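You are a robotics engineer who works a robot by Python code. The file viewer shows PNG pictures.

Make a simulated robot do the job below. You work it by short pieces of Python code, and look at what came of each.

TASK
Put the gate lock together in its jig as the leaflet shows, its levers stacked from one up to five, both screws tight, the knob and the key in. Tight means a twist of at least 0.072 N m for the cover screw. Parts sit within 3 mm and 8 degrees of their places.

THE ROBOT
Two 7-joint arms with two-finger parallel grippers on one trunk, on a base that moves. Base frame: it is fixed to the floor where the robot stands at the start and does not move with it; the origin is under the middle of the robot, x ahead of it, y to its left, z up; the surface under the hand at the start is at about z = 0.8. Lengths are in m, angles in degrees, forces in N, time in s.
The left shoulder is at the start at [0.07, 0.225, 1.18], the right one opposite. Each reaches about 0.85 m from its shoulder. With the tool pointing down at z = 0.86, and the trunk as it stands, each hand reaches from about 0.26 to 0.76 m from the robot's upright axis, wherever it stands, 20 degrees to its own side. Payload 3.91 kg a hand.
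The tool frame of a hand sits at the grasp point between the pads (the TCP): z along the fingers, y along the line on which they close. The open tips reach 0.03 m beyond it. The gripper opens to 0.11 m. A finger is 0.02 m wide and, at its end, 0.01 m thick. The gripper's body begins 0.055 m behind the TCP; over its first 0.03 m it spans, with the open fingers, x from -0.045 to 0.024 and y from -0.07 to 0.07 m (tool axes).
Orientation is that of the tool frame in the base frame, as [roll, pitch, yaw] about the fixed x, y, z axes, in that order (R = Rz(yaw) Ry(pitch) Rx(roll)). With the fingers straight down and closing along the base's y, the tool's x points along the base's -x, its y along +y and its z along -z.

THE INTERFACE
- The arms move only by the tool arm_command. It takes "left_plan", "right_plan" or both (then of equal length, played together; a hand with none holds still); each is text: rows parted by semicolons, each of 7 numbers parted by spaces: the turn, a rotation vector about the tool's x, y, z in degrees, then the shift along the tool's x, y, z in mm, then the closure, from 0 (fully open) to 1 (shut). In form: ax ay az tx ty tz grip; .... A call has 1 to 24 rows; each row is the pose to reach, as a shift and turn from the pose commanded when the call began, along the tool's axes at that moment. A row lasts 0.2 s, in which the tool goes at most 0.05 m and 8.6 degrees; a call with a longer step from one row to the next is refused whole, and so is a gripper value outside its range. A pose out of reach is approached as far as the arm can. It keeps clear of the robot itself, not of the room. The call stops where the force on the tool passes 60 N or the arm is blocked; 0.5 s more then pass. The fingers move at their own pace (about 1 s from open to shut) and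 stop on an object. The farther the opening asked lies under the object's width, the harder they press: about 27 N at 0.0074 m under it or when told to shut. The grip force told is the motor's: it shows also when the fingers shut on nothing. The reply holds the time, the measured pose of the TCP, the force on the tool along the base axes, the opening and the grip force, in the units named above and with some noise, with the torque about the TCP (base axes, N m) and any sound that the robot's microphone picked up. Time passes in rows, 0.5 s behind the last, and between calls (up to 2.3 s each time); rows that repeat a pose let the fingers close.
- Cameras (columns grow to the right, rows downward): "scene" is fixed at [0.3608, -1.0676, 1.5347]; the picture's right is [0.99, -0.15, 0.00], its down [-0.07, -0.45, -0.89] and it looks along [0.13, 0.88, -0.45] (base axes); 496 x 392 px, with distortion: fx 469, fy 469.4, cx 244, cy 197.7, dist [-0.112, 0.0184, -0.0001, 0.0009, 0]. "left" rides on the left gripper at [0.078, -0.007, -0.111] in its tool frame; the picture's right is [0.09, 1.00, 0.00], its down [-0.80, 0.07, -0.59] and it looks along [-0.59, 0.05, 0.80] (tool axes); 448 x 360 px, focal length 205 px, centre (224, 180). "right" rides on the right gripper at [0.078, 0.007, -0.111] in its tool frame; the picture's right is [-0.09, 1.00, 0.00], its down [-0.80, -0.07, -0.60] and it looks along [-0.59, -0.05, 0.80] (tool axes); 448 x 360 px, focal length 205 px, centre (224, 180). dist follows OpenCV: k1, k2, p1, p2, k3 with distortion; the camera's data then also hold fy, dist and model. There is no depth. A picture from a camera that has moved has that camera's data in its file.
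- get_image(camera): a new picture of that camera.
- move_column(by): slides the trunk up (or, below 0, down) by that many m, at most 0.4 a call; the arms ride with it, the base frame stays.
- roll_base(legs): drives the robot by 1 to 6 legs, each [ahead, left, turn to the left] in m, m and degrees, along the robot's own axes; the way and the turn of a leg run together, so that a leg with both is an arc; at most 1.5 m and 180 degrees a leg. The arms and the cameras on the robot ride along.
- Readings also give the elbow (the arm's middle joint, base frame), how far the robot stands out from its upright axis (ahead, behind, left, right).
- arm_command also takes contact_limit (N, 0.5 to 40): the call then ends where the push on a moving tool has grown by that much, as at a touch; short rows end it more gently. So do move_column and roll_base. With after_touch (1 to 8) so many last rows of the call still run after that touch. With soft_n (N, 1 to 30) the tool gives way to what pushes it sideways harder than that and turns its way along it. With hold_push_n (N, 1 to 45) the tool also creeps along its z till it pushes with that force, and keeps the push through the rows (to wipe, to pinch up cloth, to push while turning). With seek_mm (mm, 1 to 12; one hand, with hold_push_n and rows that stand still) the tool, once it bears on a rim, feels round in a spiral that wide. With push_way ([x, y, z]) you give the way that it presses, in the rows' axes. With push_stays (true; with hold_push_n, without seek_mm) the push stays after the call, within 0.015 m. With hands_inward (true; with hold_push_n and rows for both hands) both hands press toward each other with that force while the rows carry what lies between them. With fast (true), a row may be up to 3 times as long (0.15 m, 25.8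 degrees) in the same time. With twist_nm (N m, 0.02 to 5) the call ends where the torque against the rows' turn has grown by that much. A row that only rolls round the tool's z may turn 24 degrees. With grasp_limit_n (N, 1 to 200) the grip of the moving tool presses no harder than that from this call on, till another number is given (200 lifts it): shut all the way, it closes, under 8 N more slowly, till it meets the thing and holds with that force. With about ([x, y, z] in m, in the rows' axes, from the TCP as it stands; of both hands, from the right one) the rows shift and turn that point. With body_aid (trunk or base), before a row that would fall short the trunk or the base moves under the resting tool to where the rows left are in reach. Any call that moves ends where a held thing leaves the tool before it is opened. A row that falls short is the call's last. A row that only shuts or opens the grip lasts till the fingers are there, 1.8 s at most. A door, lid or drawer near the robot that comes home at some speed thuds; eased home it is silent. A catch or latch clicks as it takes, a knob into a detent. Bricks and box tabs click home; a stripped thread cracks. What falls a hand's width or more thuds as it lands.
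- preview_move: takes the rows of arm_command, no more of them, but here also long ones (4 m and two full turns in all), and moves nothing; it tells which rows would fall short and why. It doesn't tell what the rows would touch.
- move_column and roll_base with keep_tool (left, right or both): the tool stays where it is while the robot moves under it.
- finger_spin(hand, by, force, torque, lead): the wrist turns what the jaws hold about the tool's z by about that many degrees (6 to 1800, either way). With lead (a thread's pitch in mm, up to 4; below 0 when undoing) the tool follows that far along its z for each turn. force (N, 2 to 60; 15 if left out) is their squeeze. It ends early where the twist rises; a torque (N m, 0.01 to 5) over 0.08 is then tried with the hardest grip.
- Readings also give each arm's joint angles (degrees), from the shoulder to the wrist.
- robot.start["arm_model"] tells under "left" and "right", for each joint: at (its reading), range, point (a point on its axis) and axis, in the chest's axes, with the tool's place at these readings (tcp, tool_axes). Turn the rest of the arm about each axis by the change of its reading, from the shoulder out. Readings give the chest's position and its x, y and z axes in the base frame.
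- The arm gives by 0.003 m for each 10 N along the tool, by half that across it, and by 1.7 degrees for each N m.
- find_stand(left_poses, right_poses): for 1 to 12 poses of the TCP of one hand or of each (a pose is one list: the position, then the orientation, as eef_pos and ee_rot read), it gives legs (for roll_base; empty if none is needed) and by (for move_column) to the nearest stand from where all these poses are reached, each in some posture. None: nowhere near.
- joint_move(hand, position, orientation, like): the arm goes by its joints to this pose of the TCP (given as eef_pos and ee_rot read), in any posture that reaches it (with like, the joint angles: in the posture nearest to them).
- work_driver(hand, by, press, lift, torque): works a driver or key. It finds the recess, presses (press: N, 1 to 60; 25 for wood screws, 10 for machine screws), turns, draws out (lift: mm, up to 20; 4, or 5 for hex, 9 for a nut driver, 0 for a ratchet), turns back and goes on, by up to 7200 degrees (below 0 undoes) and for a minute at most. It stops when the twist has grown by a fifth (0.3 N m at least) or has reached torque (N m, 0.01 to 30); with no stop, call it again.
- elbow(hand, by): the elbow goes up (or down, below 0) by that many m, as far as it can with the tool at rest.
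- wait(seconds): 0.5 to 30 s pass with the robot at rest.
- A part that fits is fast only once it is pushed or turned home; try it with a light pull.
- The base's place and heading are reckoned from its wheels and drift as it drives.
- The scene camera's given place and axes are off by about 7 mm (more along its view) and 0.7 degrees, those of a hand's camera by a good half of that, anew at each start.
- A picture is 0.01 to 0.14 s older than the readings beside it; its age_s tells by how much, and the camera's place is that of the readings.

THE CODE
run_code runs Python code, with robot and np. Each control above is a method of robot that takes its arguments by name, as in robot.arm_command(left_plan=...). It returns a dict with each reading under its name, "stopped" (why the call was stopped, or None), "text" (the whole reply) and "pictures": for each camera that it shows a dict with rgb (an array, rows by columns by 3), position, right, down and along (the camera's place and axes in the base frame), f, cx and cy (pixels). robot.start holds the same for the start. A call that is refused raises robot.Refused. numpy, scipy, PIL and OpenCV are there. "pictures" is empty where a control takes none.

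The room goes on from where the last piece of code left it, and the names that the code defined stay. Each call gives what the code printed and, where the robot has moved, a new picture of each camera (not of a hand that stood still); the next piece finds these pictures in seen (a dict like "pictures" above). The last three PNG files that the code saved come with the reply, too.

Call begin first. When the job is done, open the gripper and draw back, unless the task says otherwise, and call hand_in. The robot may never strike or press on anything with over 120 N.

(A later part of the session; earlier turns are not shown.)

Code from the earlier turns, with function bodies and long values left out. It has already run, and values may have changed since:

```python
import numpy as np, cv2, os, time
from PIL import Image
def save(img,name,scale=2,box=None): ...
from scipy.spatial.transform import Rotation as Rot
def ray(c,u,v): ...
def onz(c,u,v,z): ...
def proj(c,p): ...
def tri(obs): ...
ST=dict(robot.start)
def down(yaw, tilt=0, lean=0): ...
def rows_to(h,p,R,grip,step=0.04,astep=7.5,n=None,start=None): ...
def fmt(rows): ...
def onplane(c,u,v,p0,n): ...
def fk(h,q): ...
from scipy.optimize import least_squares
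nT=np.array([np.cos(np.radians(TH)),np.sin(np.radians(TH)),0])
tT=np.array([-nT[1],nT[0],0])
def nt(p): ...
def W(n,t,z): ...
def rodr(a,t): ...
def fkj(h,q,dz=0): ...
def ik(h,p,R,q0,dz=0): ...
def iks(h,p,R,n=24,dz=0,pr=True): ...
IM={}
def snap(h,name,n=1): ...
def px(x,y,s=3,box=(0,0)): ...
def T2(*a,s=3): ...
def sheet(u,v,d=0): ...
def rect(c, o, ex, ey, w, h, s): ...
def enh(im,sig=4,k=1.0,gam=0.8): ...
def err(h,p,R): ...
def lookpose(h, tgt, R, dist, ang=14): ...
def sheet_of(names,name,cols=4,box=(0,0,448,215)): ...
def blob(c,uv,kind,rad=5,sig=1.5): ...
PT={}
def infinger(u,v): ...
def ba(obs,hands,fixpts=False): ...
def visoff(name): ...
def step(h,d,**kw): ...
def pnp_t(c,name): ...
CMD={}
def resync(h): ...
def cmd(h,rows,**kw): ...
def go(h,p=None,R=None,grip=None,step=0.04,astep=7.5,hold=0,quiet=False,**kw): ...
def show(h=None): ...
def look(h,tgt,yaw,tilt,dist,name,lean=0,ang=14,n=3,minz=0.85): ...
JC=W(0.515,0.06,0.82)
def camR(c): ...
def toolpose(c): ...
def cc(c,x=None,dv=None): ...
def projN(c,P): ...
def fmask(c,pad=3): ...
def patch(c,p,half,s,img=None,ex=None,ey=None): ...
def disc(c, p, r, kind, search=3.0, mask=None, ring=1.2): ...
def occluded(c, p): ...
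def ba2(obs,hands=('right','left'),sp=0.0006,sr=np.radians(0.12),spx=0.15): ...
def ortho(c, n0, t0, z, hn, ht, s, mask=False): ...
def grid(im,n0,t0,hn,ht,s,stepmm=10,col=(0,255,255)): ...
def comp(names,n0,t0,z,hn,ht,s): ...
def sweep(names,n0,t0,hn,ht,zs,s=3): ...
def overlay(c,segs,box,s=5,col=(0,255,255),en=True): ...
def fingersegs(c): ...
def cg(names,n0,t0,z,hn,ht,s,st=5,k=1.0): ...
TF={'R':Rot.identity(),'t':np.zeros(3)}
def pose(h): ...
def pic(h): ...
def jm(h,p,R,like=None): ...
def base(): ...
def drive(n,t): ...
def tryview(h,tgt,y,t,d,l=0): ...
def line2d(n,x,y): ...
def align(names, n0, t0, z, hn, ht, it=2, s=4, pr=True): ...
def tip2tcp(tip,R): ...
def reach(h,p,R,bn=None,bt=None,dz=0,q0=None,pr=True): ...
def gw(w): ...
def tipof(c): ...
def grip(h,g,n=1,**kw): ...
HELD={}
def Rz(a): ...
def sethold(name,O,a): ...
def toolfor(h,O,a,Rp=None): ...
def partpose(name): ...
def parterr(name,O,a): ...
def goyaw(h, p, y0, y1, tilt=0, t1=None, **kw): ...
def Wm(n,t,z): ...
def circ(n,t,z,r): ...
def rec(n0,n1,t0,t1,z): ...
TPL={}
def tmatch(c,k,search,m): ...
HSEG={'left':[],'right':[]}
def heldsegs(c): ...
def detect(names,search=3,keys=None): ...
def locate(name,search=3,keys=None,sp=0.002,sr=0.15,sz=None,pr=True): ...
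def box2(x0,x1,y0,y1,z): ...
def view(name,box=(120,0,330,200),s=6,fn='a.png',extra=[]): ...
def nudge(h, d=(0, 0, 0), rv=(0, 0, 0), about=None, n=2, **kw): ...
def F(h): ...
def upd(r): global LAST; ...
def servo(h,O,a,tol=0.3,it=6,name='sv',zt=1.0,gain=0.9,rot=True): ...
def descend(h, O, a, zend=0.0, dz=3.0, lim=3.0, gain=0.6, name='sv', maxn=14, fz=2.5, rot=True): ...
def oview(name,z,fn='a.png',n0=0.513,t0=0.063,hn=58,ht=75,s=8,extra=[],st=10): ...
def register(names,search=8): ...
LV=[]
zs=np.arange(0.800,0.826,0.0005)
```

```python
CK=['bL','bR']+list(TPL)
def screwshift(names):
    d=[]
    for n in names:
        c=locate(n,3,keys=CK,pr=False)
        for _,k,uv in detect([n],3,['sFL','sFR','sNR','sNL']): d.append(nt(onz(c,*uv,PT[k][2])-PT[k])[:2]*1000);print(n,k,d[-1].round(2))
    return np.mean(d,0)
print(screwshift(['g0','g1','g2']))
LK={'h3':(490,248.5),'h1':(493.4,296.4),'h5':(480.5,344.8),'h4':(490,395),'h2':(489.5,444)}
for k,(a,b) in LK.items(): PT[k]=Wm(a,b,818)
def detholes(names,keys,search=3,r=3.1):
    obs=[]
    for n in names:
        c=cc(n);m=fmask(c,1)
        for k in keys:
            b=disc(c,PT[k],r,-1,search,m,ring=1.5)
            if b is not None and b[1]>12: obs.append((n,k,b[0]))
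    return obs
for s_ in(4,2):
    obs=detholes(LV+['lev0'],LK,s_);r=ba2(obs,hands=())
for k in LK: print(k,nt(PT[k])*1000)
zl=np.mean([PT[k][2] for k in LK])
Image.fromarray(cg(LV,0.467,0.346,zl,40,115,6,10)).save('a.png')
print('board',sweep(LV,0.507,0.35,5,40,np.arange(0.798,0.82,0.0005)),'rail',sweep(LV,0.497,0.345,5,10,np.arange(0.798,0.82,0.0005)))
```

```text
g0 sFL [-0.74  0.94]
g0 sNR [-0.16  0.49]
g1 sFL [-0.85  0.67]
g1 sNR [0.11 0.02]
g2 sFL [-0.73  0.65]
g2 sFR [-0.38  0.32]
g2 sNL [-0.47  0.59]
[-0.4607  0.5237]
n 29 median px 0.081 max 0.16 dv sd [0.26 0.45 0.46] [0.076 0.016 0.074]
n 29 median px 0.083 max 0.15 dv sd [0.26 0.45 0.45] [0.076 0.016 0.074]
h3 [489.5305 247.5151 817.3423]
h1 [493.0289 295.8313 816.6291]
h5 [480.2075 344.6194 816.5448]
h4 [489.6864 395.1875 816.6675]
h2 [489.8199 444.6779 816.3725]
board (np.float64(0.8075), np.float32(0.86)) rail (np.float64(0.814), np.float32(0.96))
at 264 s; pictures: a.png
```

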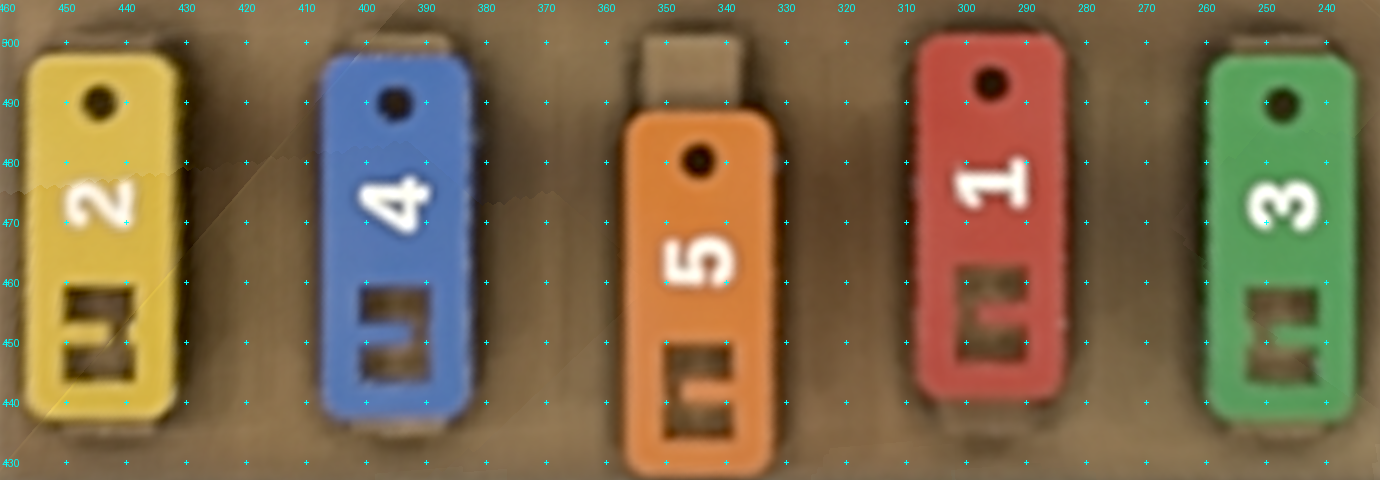

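```python
for k in ['sFL','sFR','sNR','sNL']:
    q=nt(PT[k])*1000;PT[k]=PT[k]+Wm(-0.41-0.002*(q[1]-61),0.48+0.002*(q[0]-513),0)
def locate(name,search=3,keys=None,sp=0.002,sr=0.15,sz=None,pr=True,det=None):
    c0=IM[name];c0['dv']=c0.get('dv',np.zeros(6))
    for s_ in (search,2):
        obs=(det or detect)([name],search=s_,keys=keys)
        if len(obs)==0: print('no marks');return cc(c0)
        def f(x):
            c=cc(c0,dv=x);r=np.concatenate([(projN(c,PT[k])-uv)/(0.35 if (k in TPL or k[0]=='s') else 0.15) for _,k,uv in obs])
            r=np.sign(r)*np.sqrt(8*(np.sqrt(1+r*r/4)-1))
            return np.r_[r,x[:3]/[sp,sp,sz or min(sp,0.0008)],x[3:]/np.radians([0.08,0.08,sr])]
        s=least_squares(f,c0['dv'],x_scale=0.001);c0['dv']=s.x
    c=cc(c0)
    if pr: print('locate',' '.join('%s:%.1f'%(k,np.linalg.norm(projN(c,PT[k])-uv)) for _,k,uv in obs),'dv',(nt(s.x[:3])*1000).round(1),np.degrees(s.x[3:]).round(2))
    return c
ZL=0.8167
for k in LK: PT[k][2]=ZL
LEFT=list(LK)
def rrect(x0,x1,y0,y1,z): return box2(x0,x1,y0,y1,z)
def cir2(x,y,z,r): return [(x+r*np.cos(a),y+r*np.sin(a),z) for a in np.linspace(0,2*np.pi,21)]
LEVSEG=[cir2(0,0,0,3.2),box2(-8.2,52.3,-12,12,0),box2(30.2,36.5,-6,6,0)]
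def pick_lever(i):
    k='h%d'%i;h='left';R=down(196)
    tip=PT[k]-nT*0.022;tip[2]=ZL-0.004
    go(h,tip2tcp(tip+[0,0,0.045],R),R,grip=gw(0.036),quiet=True)
    go(h,tip2tcp(tip+[0,0,0.012],R),R,quiet=True,hold=1,step=0.02)
    for j in range(5):
        snap(h,'pl',2);c=locate('pl',4,LEFT,det=detholes,sp=0.001,sz=0.0006,pr=(j==0))
        e=tip-tipof(c);print(' tip err',(nt(e)*1000).round(1),F(h))
        if j and np.abs(nt(e)[1:]).max()<0.0006 and abs(nt(e)[0])<0.001: break
        r=nudge(h,e,contact_limit=4,step=0.006)
        if r['stopped']: print(r['stopped']);break
    dv=IM['pl']['dv'].copy()
    grip(h,1.0,2);snap(h,'pl2',3);IM['pl2']['dv']=dv.copy()
    rest=[x for x in LEFT if x!=k]
    if rest: locate('pl2',3,rest,det=detholes,sp=0.001,sz=0.0006)
    c=cc('pl2');b=disc(c,PT[k],3.1,-1,3,None,1.5);print('hole moved',(nt(b[2]-PT[k])*1000).round(2))
    xa=c['M']@[-1,0,0];sethold('pl2',b[2],np.degrees(np.arctan2(xa@tT,xa@nT)));HSEG[h]=LEVSEG
    LEFT.remove(k)
    go(h,CMD[h][0]+[0,0,0.02],step=0.007,hold=1);snap(h,'pl3',3)
    Image.fromarray(np.hstack([view(n,(175,85,275,195),6,None) for n in('pl2','pl3')])).save('a.png')
go('left',W(0.47,0.3,0.90),down(196),quiet=True)
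pick_lever(1)
```

```text
locate h3:0.2 h1:0.3 h5:0.1 h4:0.2 h2:0.2 dv [-0.9 -0.3  1.1] [ 0.09  0.02 -0.12]
 tip err [  0.3   0.7 -14. ] [ 1.  -0.3  0.4]
 tip err [-0.9 -0.8 -0.5] [ 0.2 -0.3 -0.5]
 tip err [ 0.3 -0.4 -0.3] [0.2 0.  0.4]
left nt [0.4713 0.2969 0.8417] yaw 195.8 z [ 0.005 -0.004 -1.   ] F [ 0.7  1.  -0.3] T [0.0, 0.01, -0.01] w 0.0231 gf 26.9 q [  93   49 -115  118  -68   -9  -24] | stop None
locate h3:0.1 h5:0.1 h4:0.3 h2:0.2 dv [-0.2  0.4  0. ] [ 0.1   0.03 -0.05]
hole moved [0.33 0.99 0.  ]
held at [22.3 -0.2 26. ]
left nt [0.47   0.2969 0.8616] yaw 195.8 z [ 0.005 -0.004 -1.   ] F [-0.4  0.2  0.2] T [-0.01, -0.02, 0.0] w 0.0231 gf 27.1 q [  95   50 -114  120  -71   -7  -22] | stop None
at 271 s; pictures: scene, left, a.png
```

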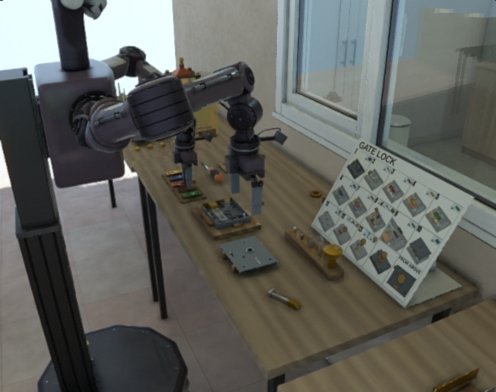

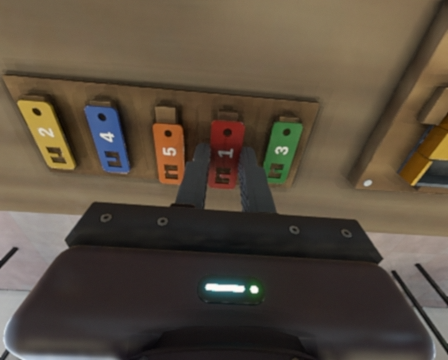

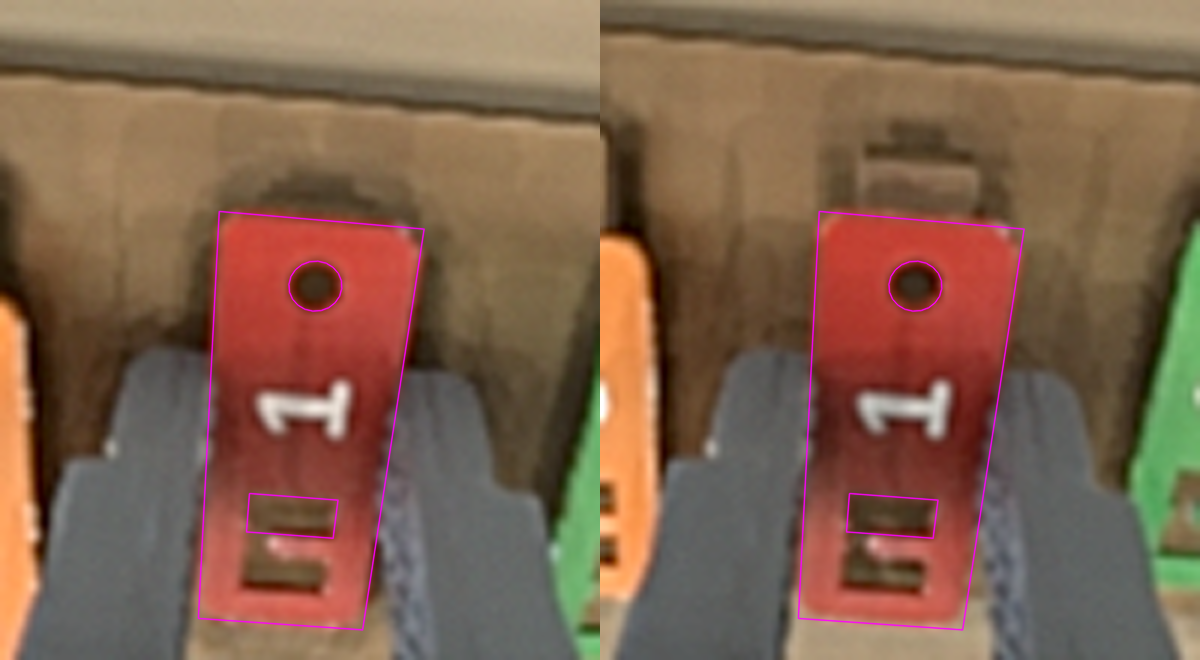

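```python
def lever_over(i):
    h='left';O=Wm(495.6,47.5,823+2.2*i)
    go(h,CMD[h][0]+[0,0,0.035],quiet=True)
    p,R=toolfor(h,Wm(495.6,47.5,862),90);go(h,p,R,quiet=True,hold=1)
    servo(h,Wm(495.6,47.5,847),90);return O
OFF={'pocket'}
O=lever_over(1);view('sv',(150,50,310,195),8);
```

```text
locate bR:0.1 ribA:0.2 ribB:0.3 stop1:0.1 stop2:0.4 dv [-0.1  0.3  1.2] [-0.01 -0.01  0.02]
 err [ -1.52  -1.17 -16.69] rot [ 0.01  0.09 -0.02] F [-0.  -0.7 -2.1]
 err [ 0.46  0.81 -0.88] rot [-0.14  0.07 -0.11] F [-0.2 -0.5 -0.9]
 err [ 0.32  0.47 -0.69] rot [-0.05  0.07 -0.18] F [-0.8  0.6  0.1]
 err [-0.09 -0.05 -0.38] rot [ 0.26 -0.03  0.29] F [ 0.4 -0.6 -0.1]
at 276 s; pictures: scene, left, a.png
```

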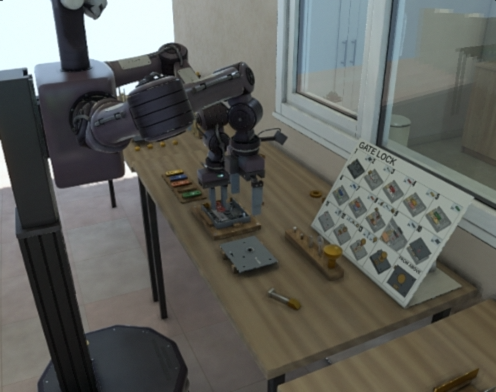

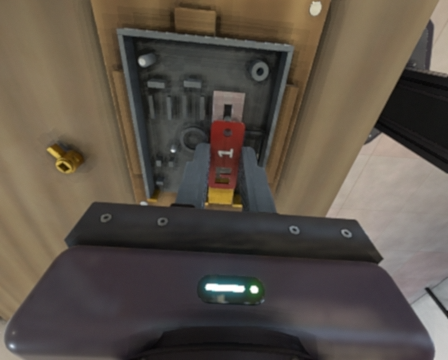

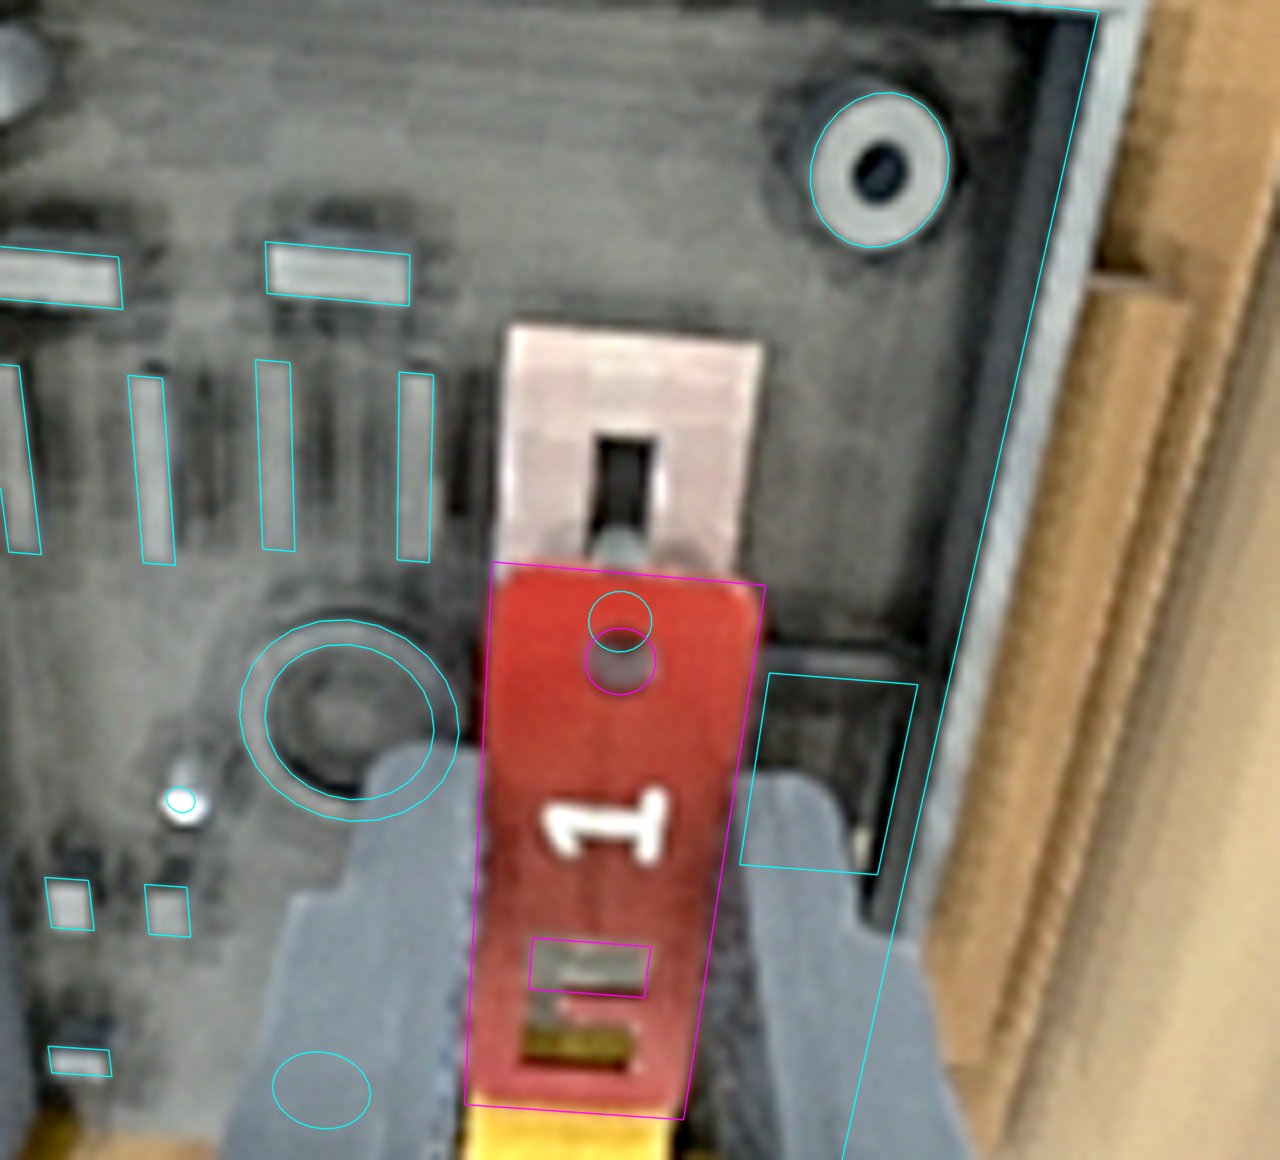

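```python
descend('left',O,90,zend=10,dz=2.5,lim=2.5,fz=1.5);view('sv',(150,50,310,195),8);
```

```text
left 22.1 err [-0.1  -0.07] rot [ 0.26 -0.03  0.29] F [ 0.4 -0.6 -0.1] T [0.02 0.03 0.01] 
 left 19.9 err [ 0.56 -0.27] rot [ 0.16 -0.07  0.21] F [-0.1  0.  -0.4] T [-0.01 -0.01 -0.02] 
 left 17.7 err [0.77 0.18] rot [ 0.22 -0.05  0.22] F [ 0.6  0.1 -0.4] T [ 0.02 -0.02 -0.02] 
 left 14.6 err [ 0.3  -0.49] rot [ 0.24 -0.04  0.15] F [ 0.3  0.3 -0.1] T [0.03 0.01 0.03] 
 left 12.7 err [-0.35  0.22] rot [-0.17 -0.17 -0.11] F [-0.3  0.9  0.2] T [0.01 0.01 0.01] 
 left 10.0 err [-0.35 -0.11] rot [-0.14 -0.2  -0.15] F [-0.2  0.2 -0.3] T [-0.03  0.01  0.01]
at 280 s; pictures: scene, left, a.png
```

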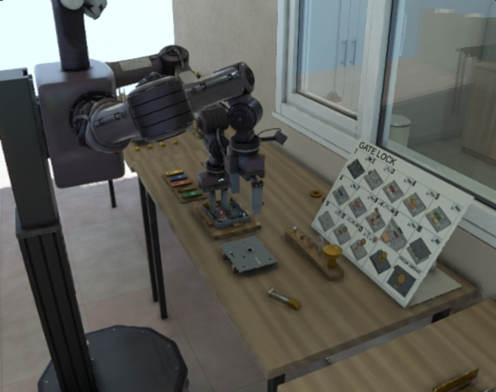

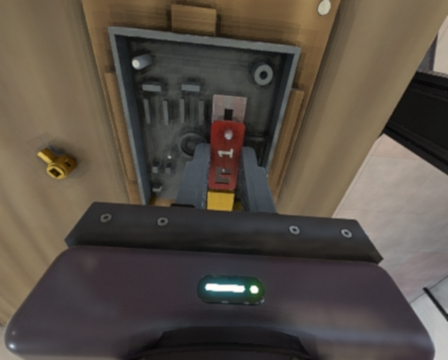

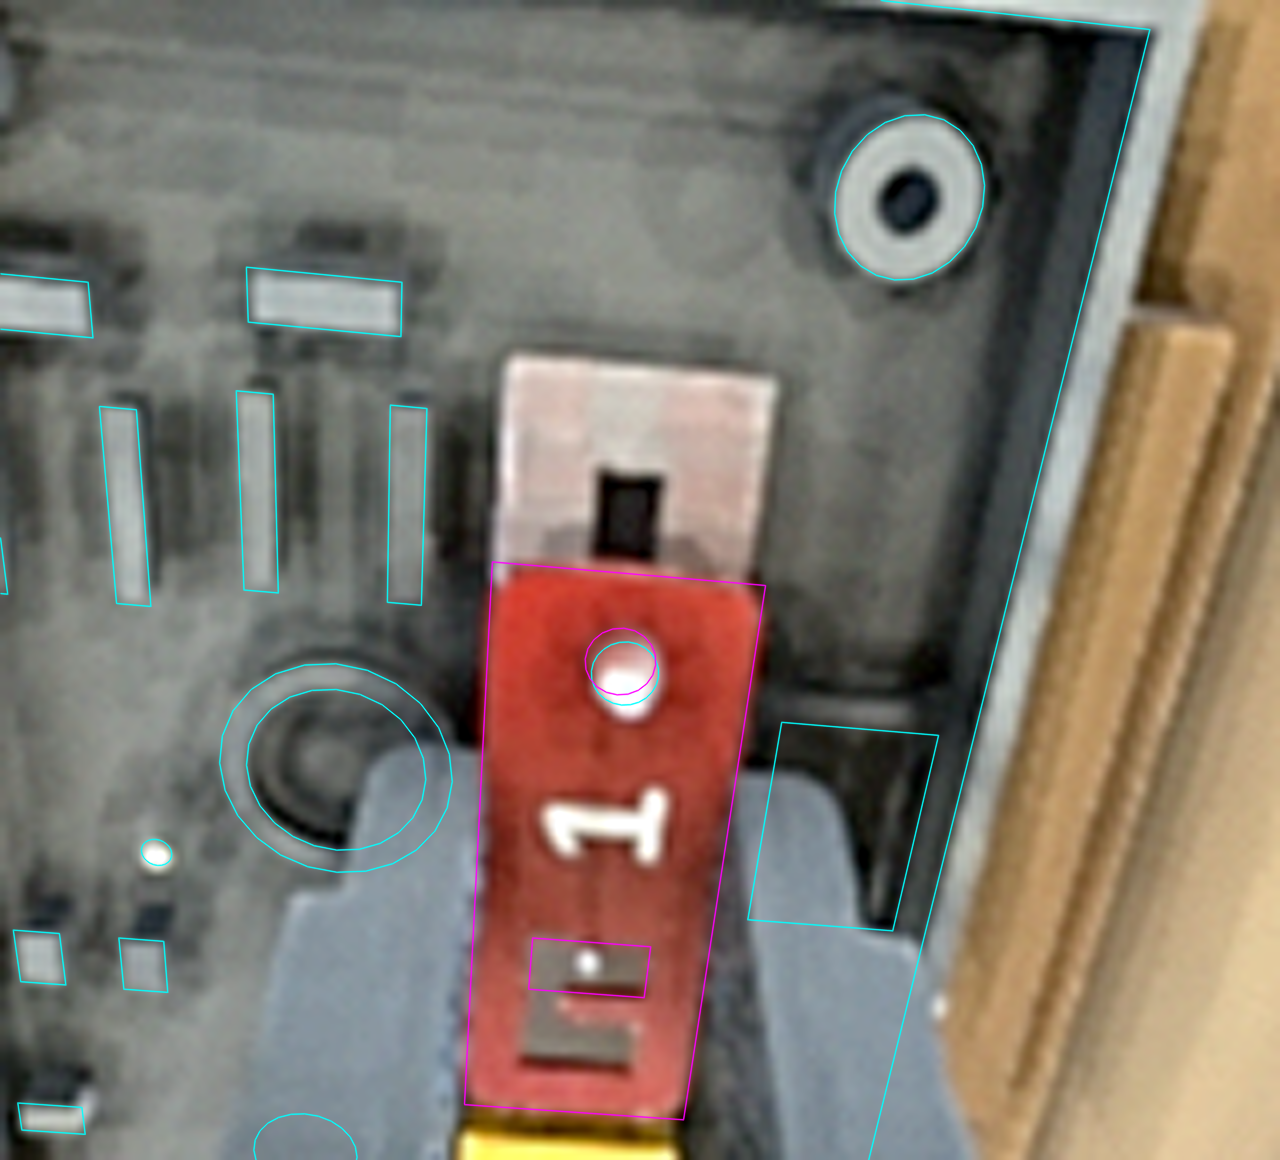

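```python
def release(h,w,up=0.035):
    grip(h,gw(w),2);sv=HSEG[h];HSEG[h]=[]
    go(h,CMD[h][0]+[0,0,up],step=0.012,contact_limit=6,hold=1,quiet=True)
descend('left',O,90,zend=3.7,dz=2.5,lim=2.5,fz=1.5)
release('left',0.028);snap('left','i',3);locate('i');oview('i',0.825,n0=0.50,t0=0.065,hn=40,ht=60,s=10);
```

```text
left 10.0 err [-0.36 -0.12] rot [-0.14 -0.2  -0.15] F [-0.2  0.2 -0.3] T [-0.03  0.01  0.01] 
 left 7.5 err [ 0.04 -0.76] rot [-0.11 -0.11 -0.1 ] F [ 0.  -0.2 -0.6] T [-0.01 -0.03 -0.02] 
 left 4.8 err [ 0.53 -0.77] rot [-0.02 -0.03 -0.18] F [ 0.9 -0.6 -0.3] T [-0.01 -0.02  0.06] 
 left 4.0 err [ 0.51 -0.58] rot [-0.13 -0.13 -0.15] F [1.1 0.2 0.5] T [ 0.02 -0.05  0.05] 
 left 3.5 err [ 0.54 -0.21] rot [-0.14 -0.11 -0.18] F [0.9 0.1 1.2] T [ 0.02 -0.08  0.02] stopped in row 3 (left hand): the force on the tool changed by as much as was asked; the commanded pose now lies on the row's line, as far along as the tool got
left nt [0.4944 0.0681 0.8528] yaw 106.1 z [-0.005 -0.    -1.   ] F [ 0.1 -0.   0.5] T [-0.02, 0.04, 0.0] w 0.0284 gf 0.0 q [  97    3 -116   94  -64    6  -89] | stop None
locate sNR:0.3 bR:0.1 ribA:0.1 ribB:0.3 stop1:0.3 stop2:0.2 dv [0.8 1.3 0.5] [ 0.02 -0.01  0.02]
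at 287 s; pictures: scene, left, a.png
```

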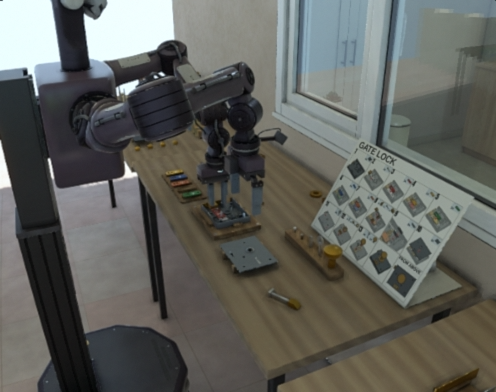

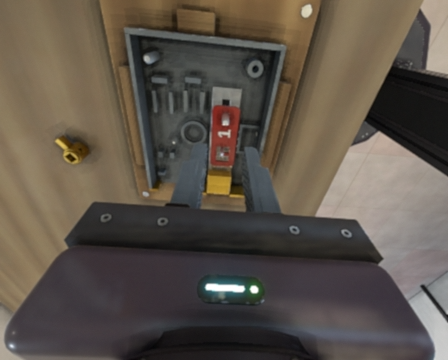

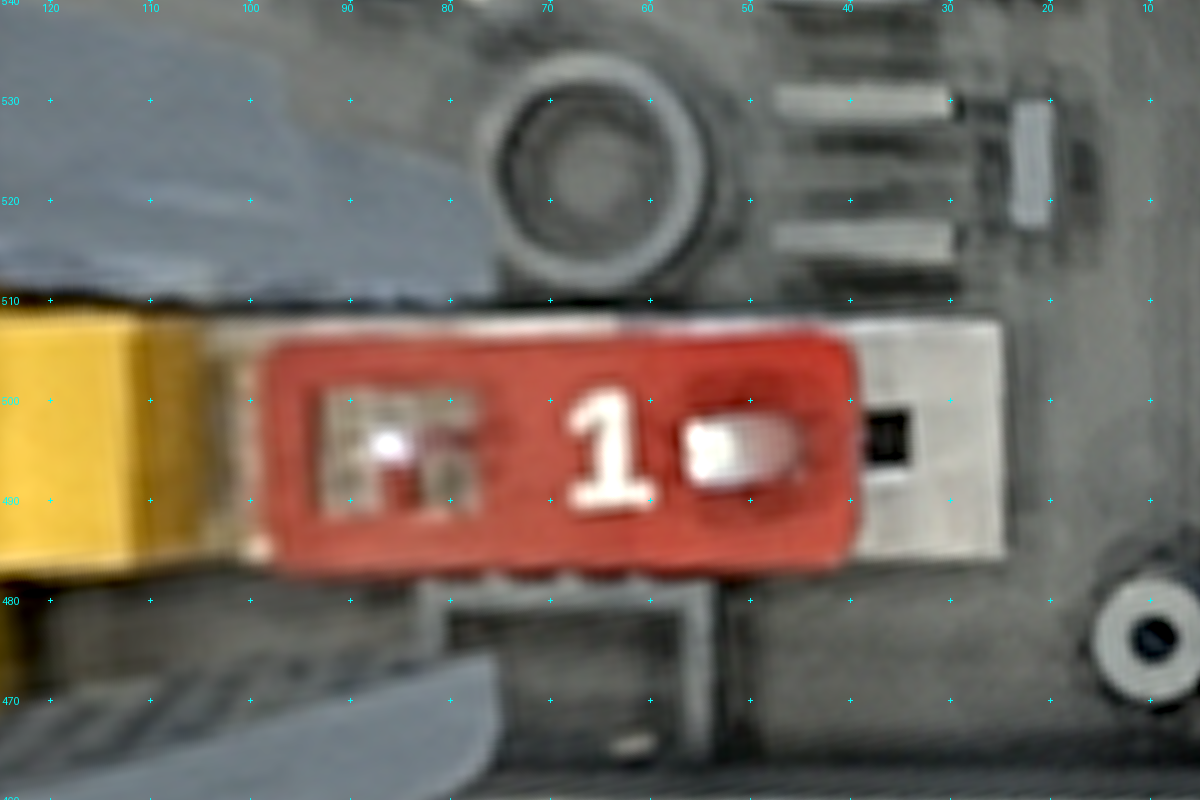

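```python
def to_levers(i):
    HELD.pop('left',None)
    go('left',W(0.48,0.5*(0.07+nt(PT['h%d'%i])[1]),0.895),down(151),grip=gw(0.036),quiet=True)
to_levers(2);pick_lever(2)
O=lever_over(2);view('sv',(150,50,310,195),6,'b.png');
```

```text
locate h5:0.0 h4:0.1 h2:0.1 dv [ 0.1 -0.5  0.4] [-0.   -0.    0.02]
 tip err [ -1.4   1.7 -12.8] [-0.2  0.9  0.1]
 tip err [0.2 1.1 0.3] [1.1 0.2 0.6]
 tip err [0.3 0.  0.5] [ 0.2 -0.6  0.4]
left nt [0.4667 0.4464 0.8406] yaw 196.0 z [-0.    -0.003 -1.   ] F [0.9 0.  0.2] T [0.0, -0.01, -0.04] w 0.0229 gf 27.0 q [  98   74 -122  114  -67   -7  -52] | stop None
locate h5:0.1 h4:0.1 dv [ 0.1 -1.2  0.5] [-0.01 -0.01  0.08]
hole moved [-0.11  0.22  0.  ]
held at [22.1 -0.4 25.5]
left nt [0.4677 0.4463 0.8619] yaw 196.0 z [-0.    -0.003 -1.   ] F [ 0.3  0.1 -0.4] T [0.0, 0.01, -0.02] w 0.0229 gf 26.8 q [ 100   75 -120  115  -71   -6  -51] | stop None
locate sNR:0.5 bR:0.1 ribA:0.2 ribB:0.1 stop1:0.3 stop2:0.3 dv [-0.3  0.7  0.8] [ 0.01 -0.    0.01]
 err [ -3.21   1.27 -14.42] rot [ 0.38 -0.13  0.09] F [ 1.5 -0.9  0.2]
 err [ 0.52 -1.08 -0.7 ] rot [-0.33 -0.12  0.04] F [-0.6  0.4 -0.2]
 err [ 0.39 -0.75 -1.27] rot [-0.22  0.26 -0.04] F [ 0.6  0.4 -0.6]
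 err [0.56 0.04 0.6 ] rot [0.25 0.15 0.02] F [-0.5 -0.3 -1.2]
 err [0.55 0.34 0.69] rot [0.25 0.15 0.11] F [-0.1 -0.5 -0.7]
 err [0.32 0.78 0.79] rot [-0.44 -0.41 -0.05] F [ 0.4  0.1 -1.1]
at 304 s; pictures: scene, left, a.png, b.png
```

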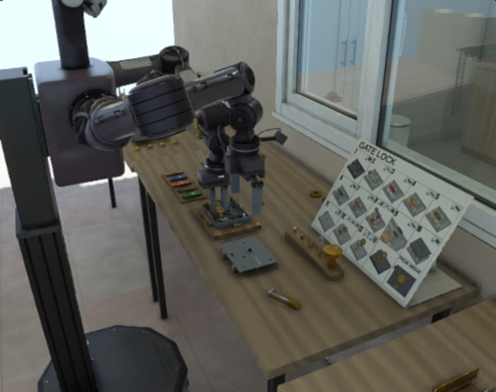

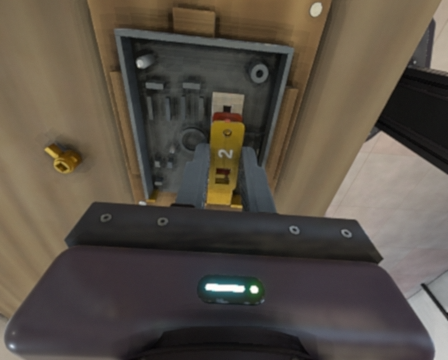

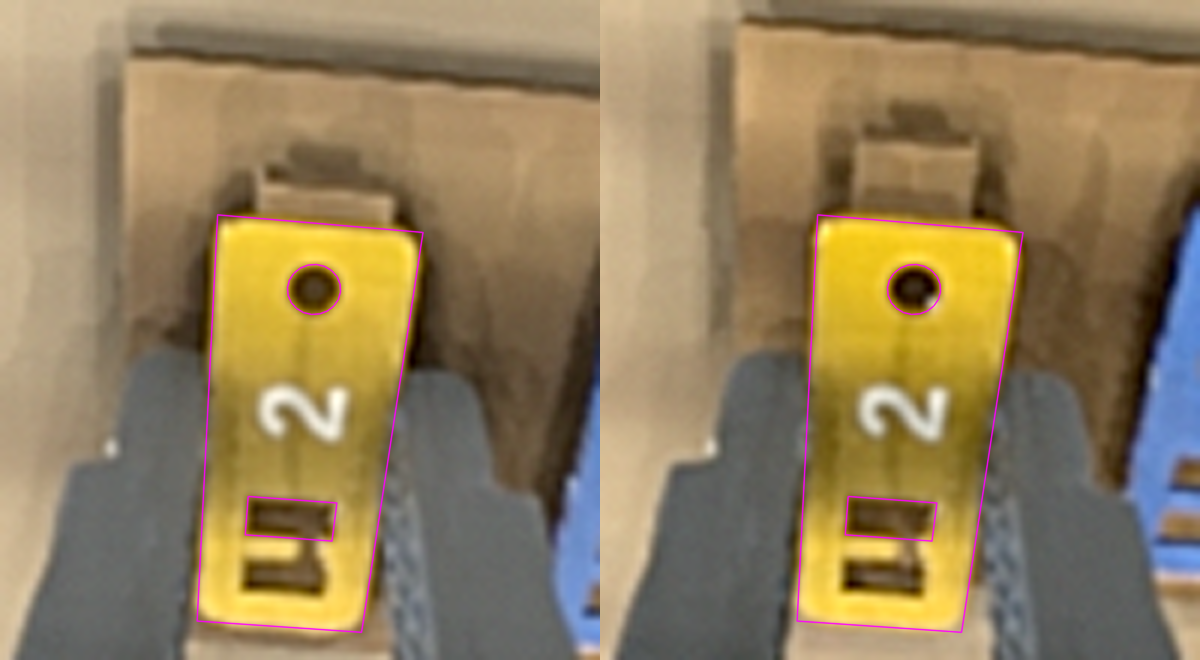

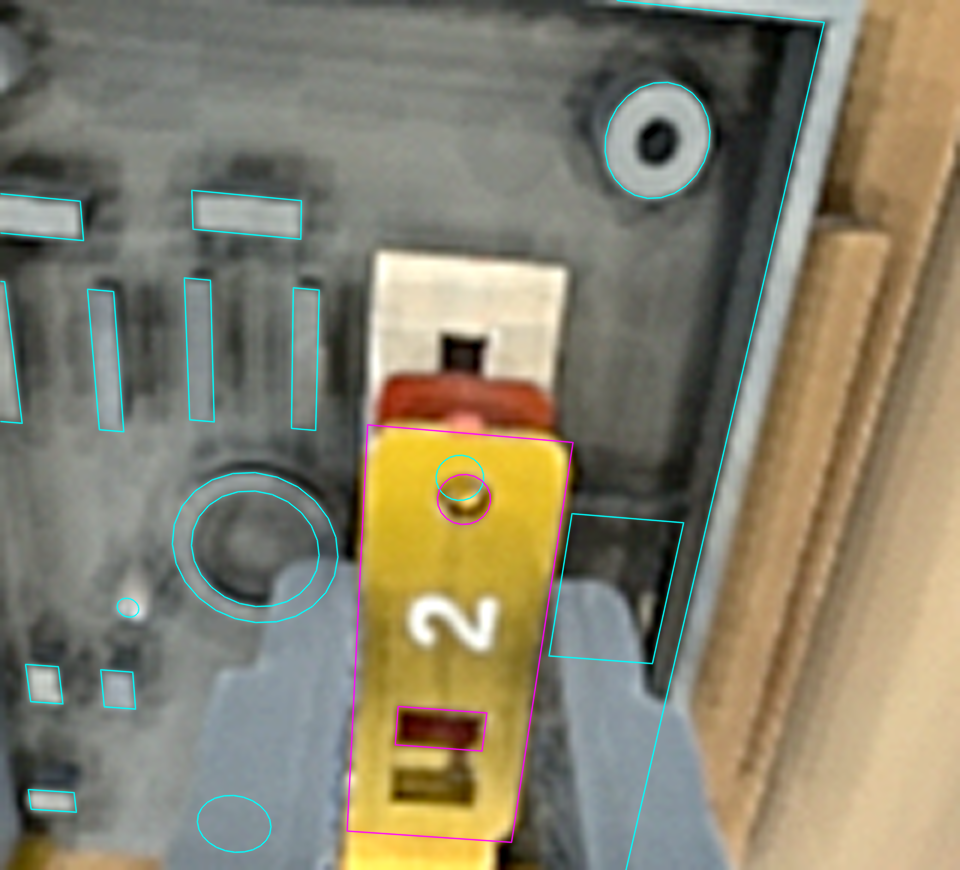

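```python
en=descend('left',O,90,zend=3.2,dz=2.5,lim=2.5,fz=1.5,rot=False);view('sv',(150,50,310,195),6,'b.png');
```

```text
left 18.8 err [0.32 0.78] rot [-0.44 -0.41 -0.05] F [ 0.4  0.1 -1.1] T [0.01 0.01 0.06] 
 left 16.7 err [-0.44  0.24] rot [-0.37 -0.35 -0.01] F [ 0.3 -0.1 -0.2] T [0.02 0.   0.  ] 
 left 14.7 err [-0.61  0.11] rot [-0.32 -0.45  0.02] F [-0.8 -0.1  0.4] T [ 0.    0.04 -0.04] 
 left 11.1 err [-0.07 -0.57] rot [-0.32 -0.32  0.05] F [ 0.3 -1.4  0. ] T [-0.05  0.01 -0.01] 
 left 9.3 err [ 0.45 -0.49] rot [-0.38 -0.34 -0.02] F [ 1.2 -0.5  0.5] T [-0.02  0.01  0.  ] 
 left 7.3 err [ 0.49 -0.16] rot [-0.4  -0.35  0.01] F [ 0.1  0.2 -0.3] T [-0.02 -0.03  0.04] 
 left 4.6 err [-0.01 -0.6 ] rot [-0.33 -0.43  0.11] F [-0.4 -0.6  0. ] T [-0.05 -0.01  0.02] 
 left 3.1 err [0.48 0.55] rot [-0.46 -0.34 -0.08] F [-0.3  0.6 -0.3] T [-0.01 -0.01 -0.04]
at 309 s; pictures: scene, left, b.png
```

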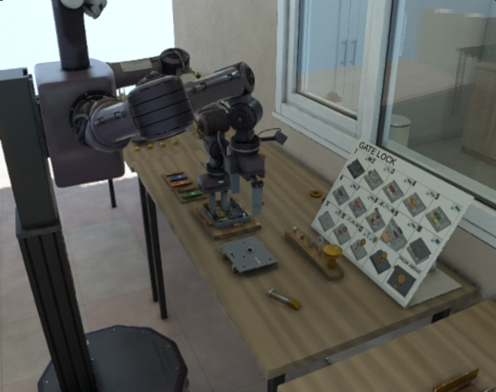

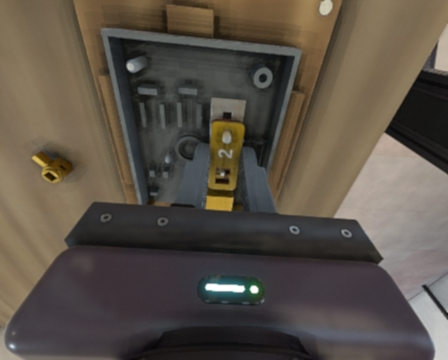

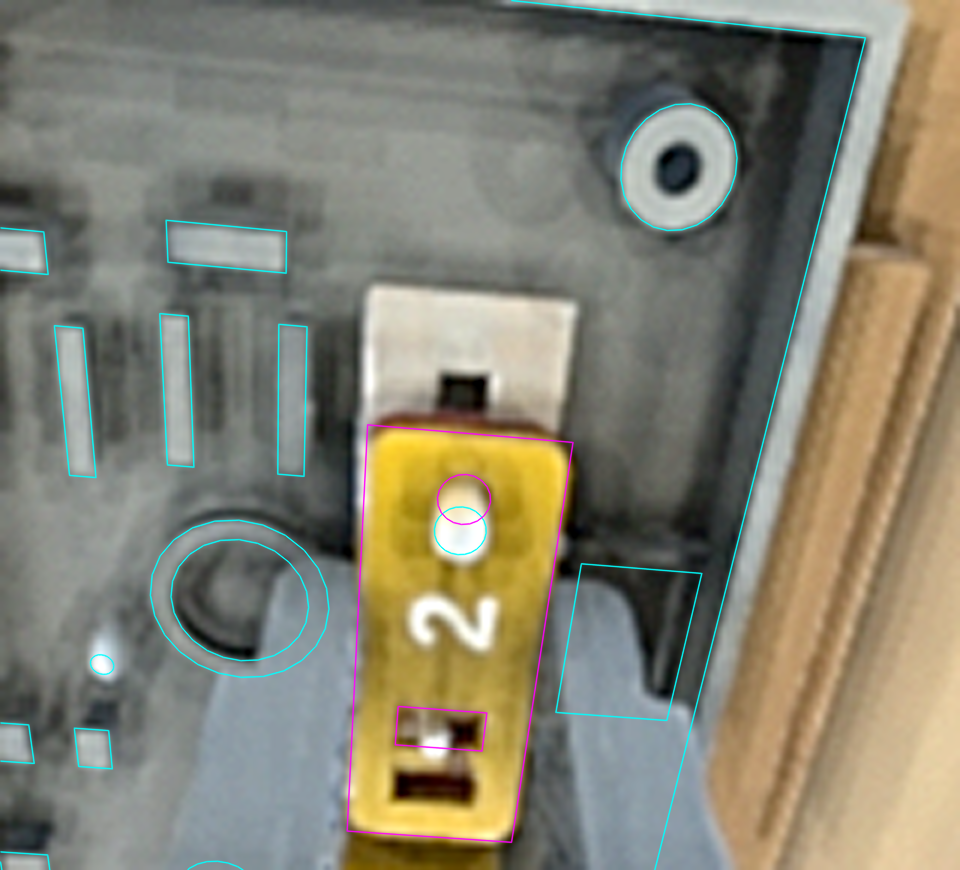

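```python
def finish_lever(i):
    release('left',0.028);snap('left','i',3);locate('i');oview('i',0.823+0.0022*i,'c.png',n0=0.497,t0=0.07,hn=25,ht=50,s=10)
def do_lever(i):
    to_levers(i);pick_lever(i);O=lever_over(i)
    en=descend('left',O,90,zend=3.2,dz=2.5,lim=2.5,fz=1.5,rot=False);view('sv',(150,50,310,195),6,'b.png');return O
finish_lever(2);O=do_lever(3)
```

```text
left nt [0.4946 0.0674 0.8537] yaw 106.4 z [-0.009  0.009 -1.   ] F [ 0.2 -0.5  0.1] T [0.03, 0.01, -0.01] w 0.0279 gf 0.2 q [  96    3 -114   93  -66    5  -90] | stop None
locate sFL:0.3 sNR:0.2 bR:0.1 ribA:0.4 ribB:0.3 stop1:0.1 stop2:0.2 dv [-0.   1.7  1.1] [-0.   -0.    0.13]
locate h3:0.0 h5:0.1 h4:0.1 dv [-0.7  0.6  0.5] [-0.01  0.   -0.08]
 tip err [  2.1  -0.6 -12.5] [-0.  -0.1  0.6]
 tip err [-0.7  0.2 -0. ] [ 0.4  0.1 -0.5]
left nt [0.468  0.2473 0.8434] yaw 195.9 z [ 0.002 -0.    -1.   ] F [ 0.4 -0.   0.5] T [0.03, 0.02, 0.0] w 0.0233 gf 26.6 q [  93   39 -116  116  -67   -9  -15] | stop None
locate h5:0.1 h4:0.0 dv [-0.4  1.3  0.3] [ 0.    0.   -0.02]
hole moved [0.34 0.17 0.  ]
held at [21.6 -0.2 26.8]
left nt [0.4671 0.2461 0.8611] yaw 195.9 z [ 0.002 -0.    -1.   ] F [ 0.1  0.4 -0.1] T [-0.01, -0.02, 0.02] w 0.0233 gf 27.4 q [  95   40 -114  118  -69   -7  -14] | stop None
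locate sNR:0.3 bR:0.1 ribA:0.2 ribB:0.2 stop1:0.3 stop2:0.3 dv [0.9 0.5 0.5] [0. 0. 0.]
 err [ -0.77   1.22 -14.18] rot [-0.01 -0.04 -0.07] F [ 0.2  0.3 -0.2]
 err [ 0.17 -0.54  0.28] rot [-0.15 -0.16  0.07] F [-0.3 -0.6  0.1]
 err [-0.12 -0.2   0.35] rot [-0.1  -0.12  0.19] F [-0.8 -0.2  0. ]
 left 17.1 err [-0.12 -0.2 ] rot [-0.1  -0.12  0.19] F [-0.8 -0.2  0. ] T [0.   0.04 0.03] 
 left 15.4 err [0.09 0.69] rot [-0.03  0.37  0.24] F [-0.3 -0.2 -0.4] T [-0.    0.02  0.03] 
 left 12.0 err [-0.46  0.25] rot [-0.12  0.33  0.25] F [ 0.   0.1 -0.2] T [ 0.02 -0.02 -0.04] 
 left 10.3 err [ 0.02 -0.77] rot [-0.14  0.28  0.26] F [ 0.1 -0.3 -0.2] T [-0.01  0.   -0.01] 
 left 8.0 err [-0.29  0.08] rot [-0.13  0.28  0.28] F [-0.8  0.6  0. ] T [0.02 0.02 0.  ] 
 left 5.7 err [0.57 0.11] rot [-0.06  0.36  0.24] F [ 0.2  1.4 -0. ] T [ 0.02  0.   -0.04] 
 left 3.4 err [0.47 0.08] rot [-0.08  0.39  0.23] F [0.1 1.6 0.3] T [ 0.07 -0.02 -0.03]
at 329 s; pictures: scene, left, c.png, a.png, b.png
```

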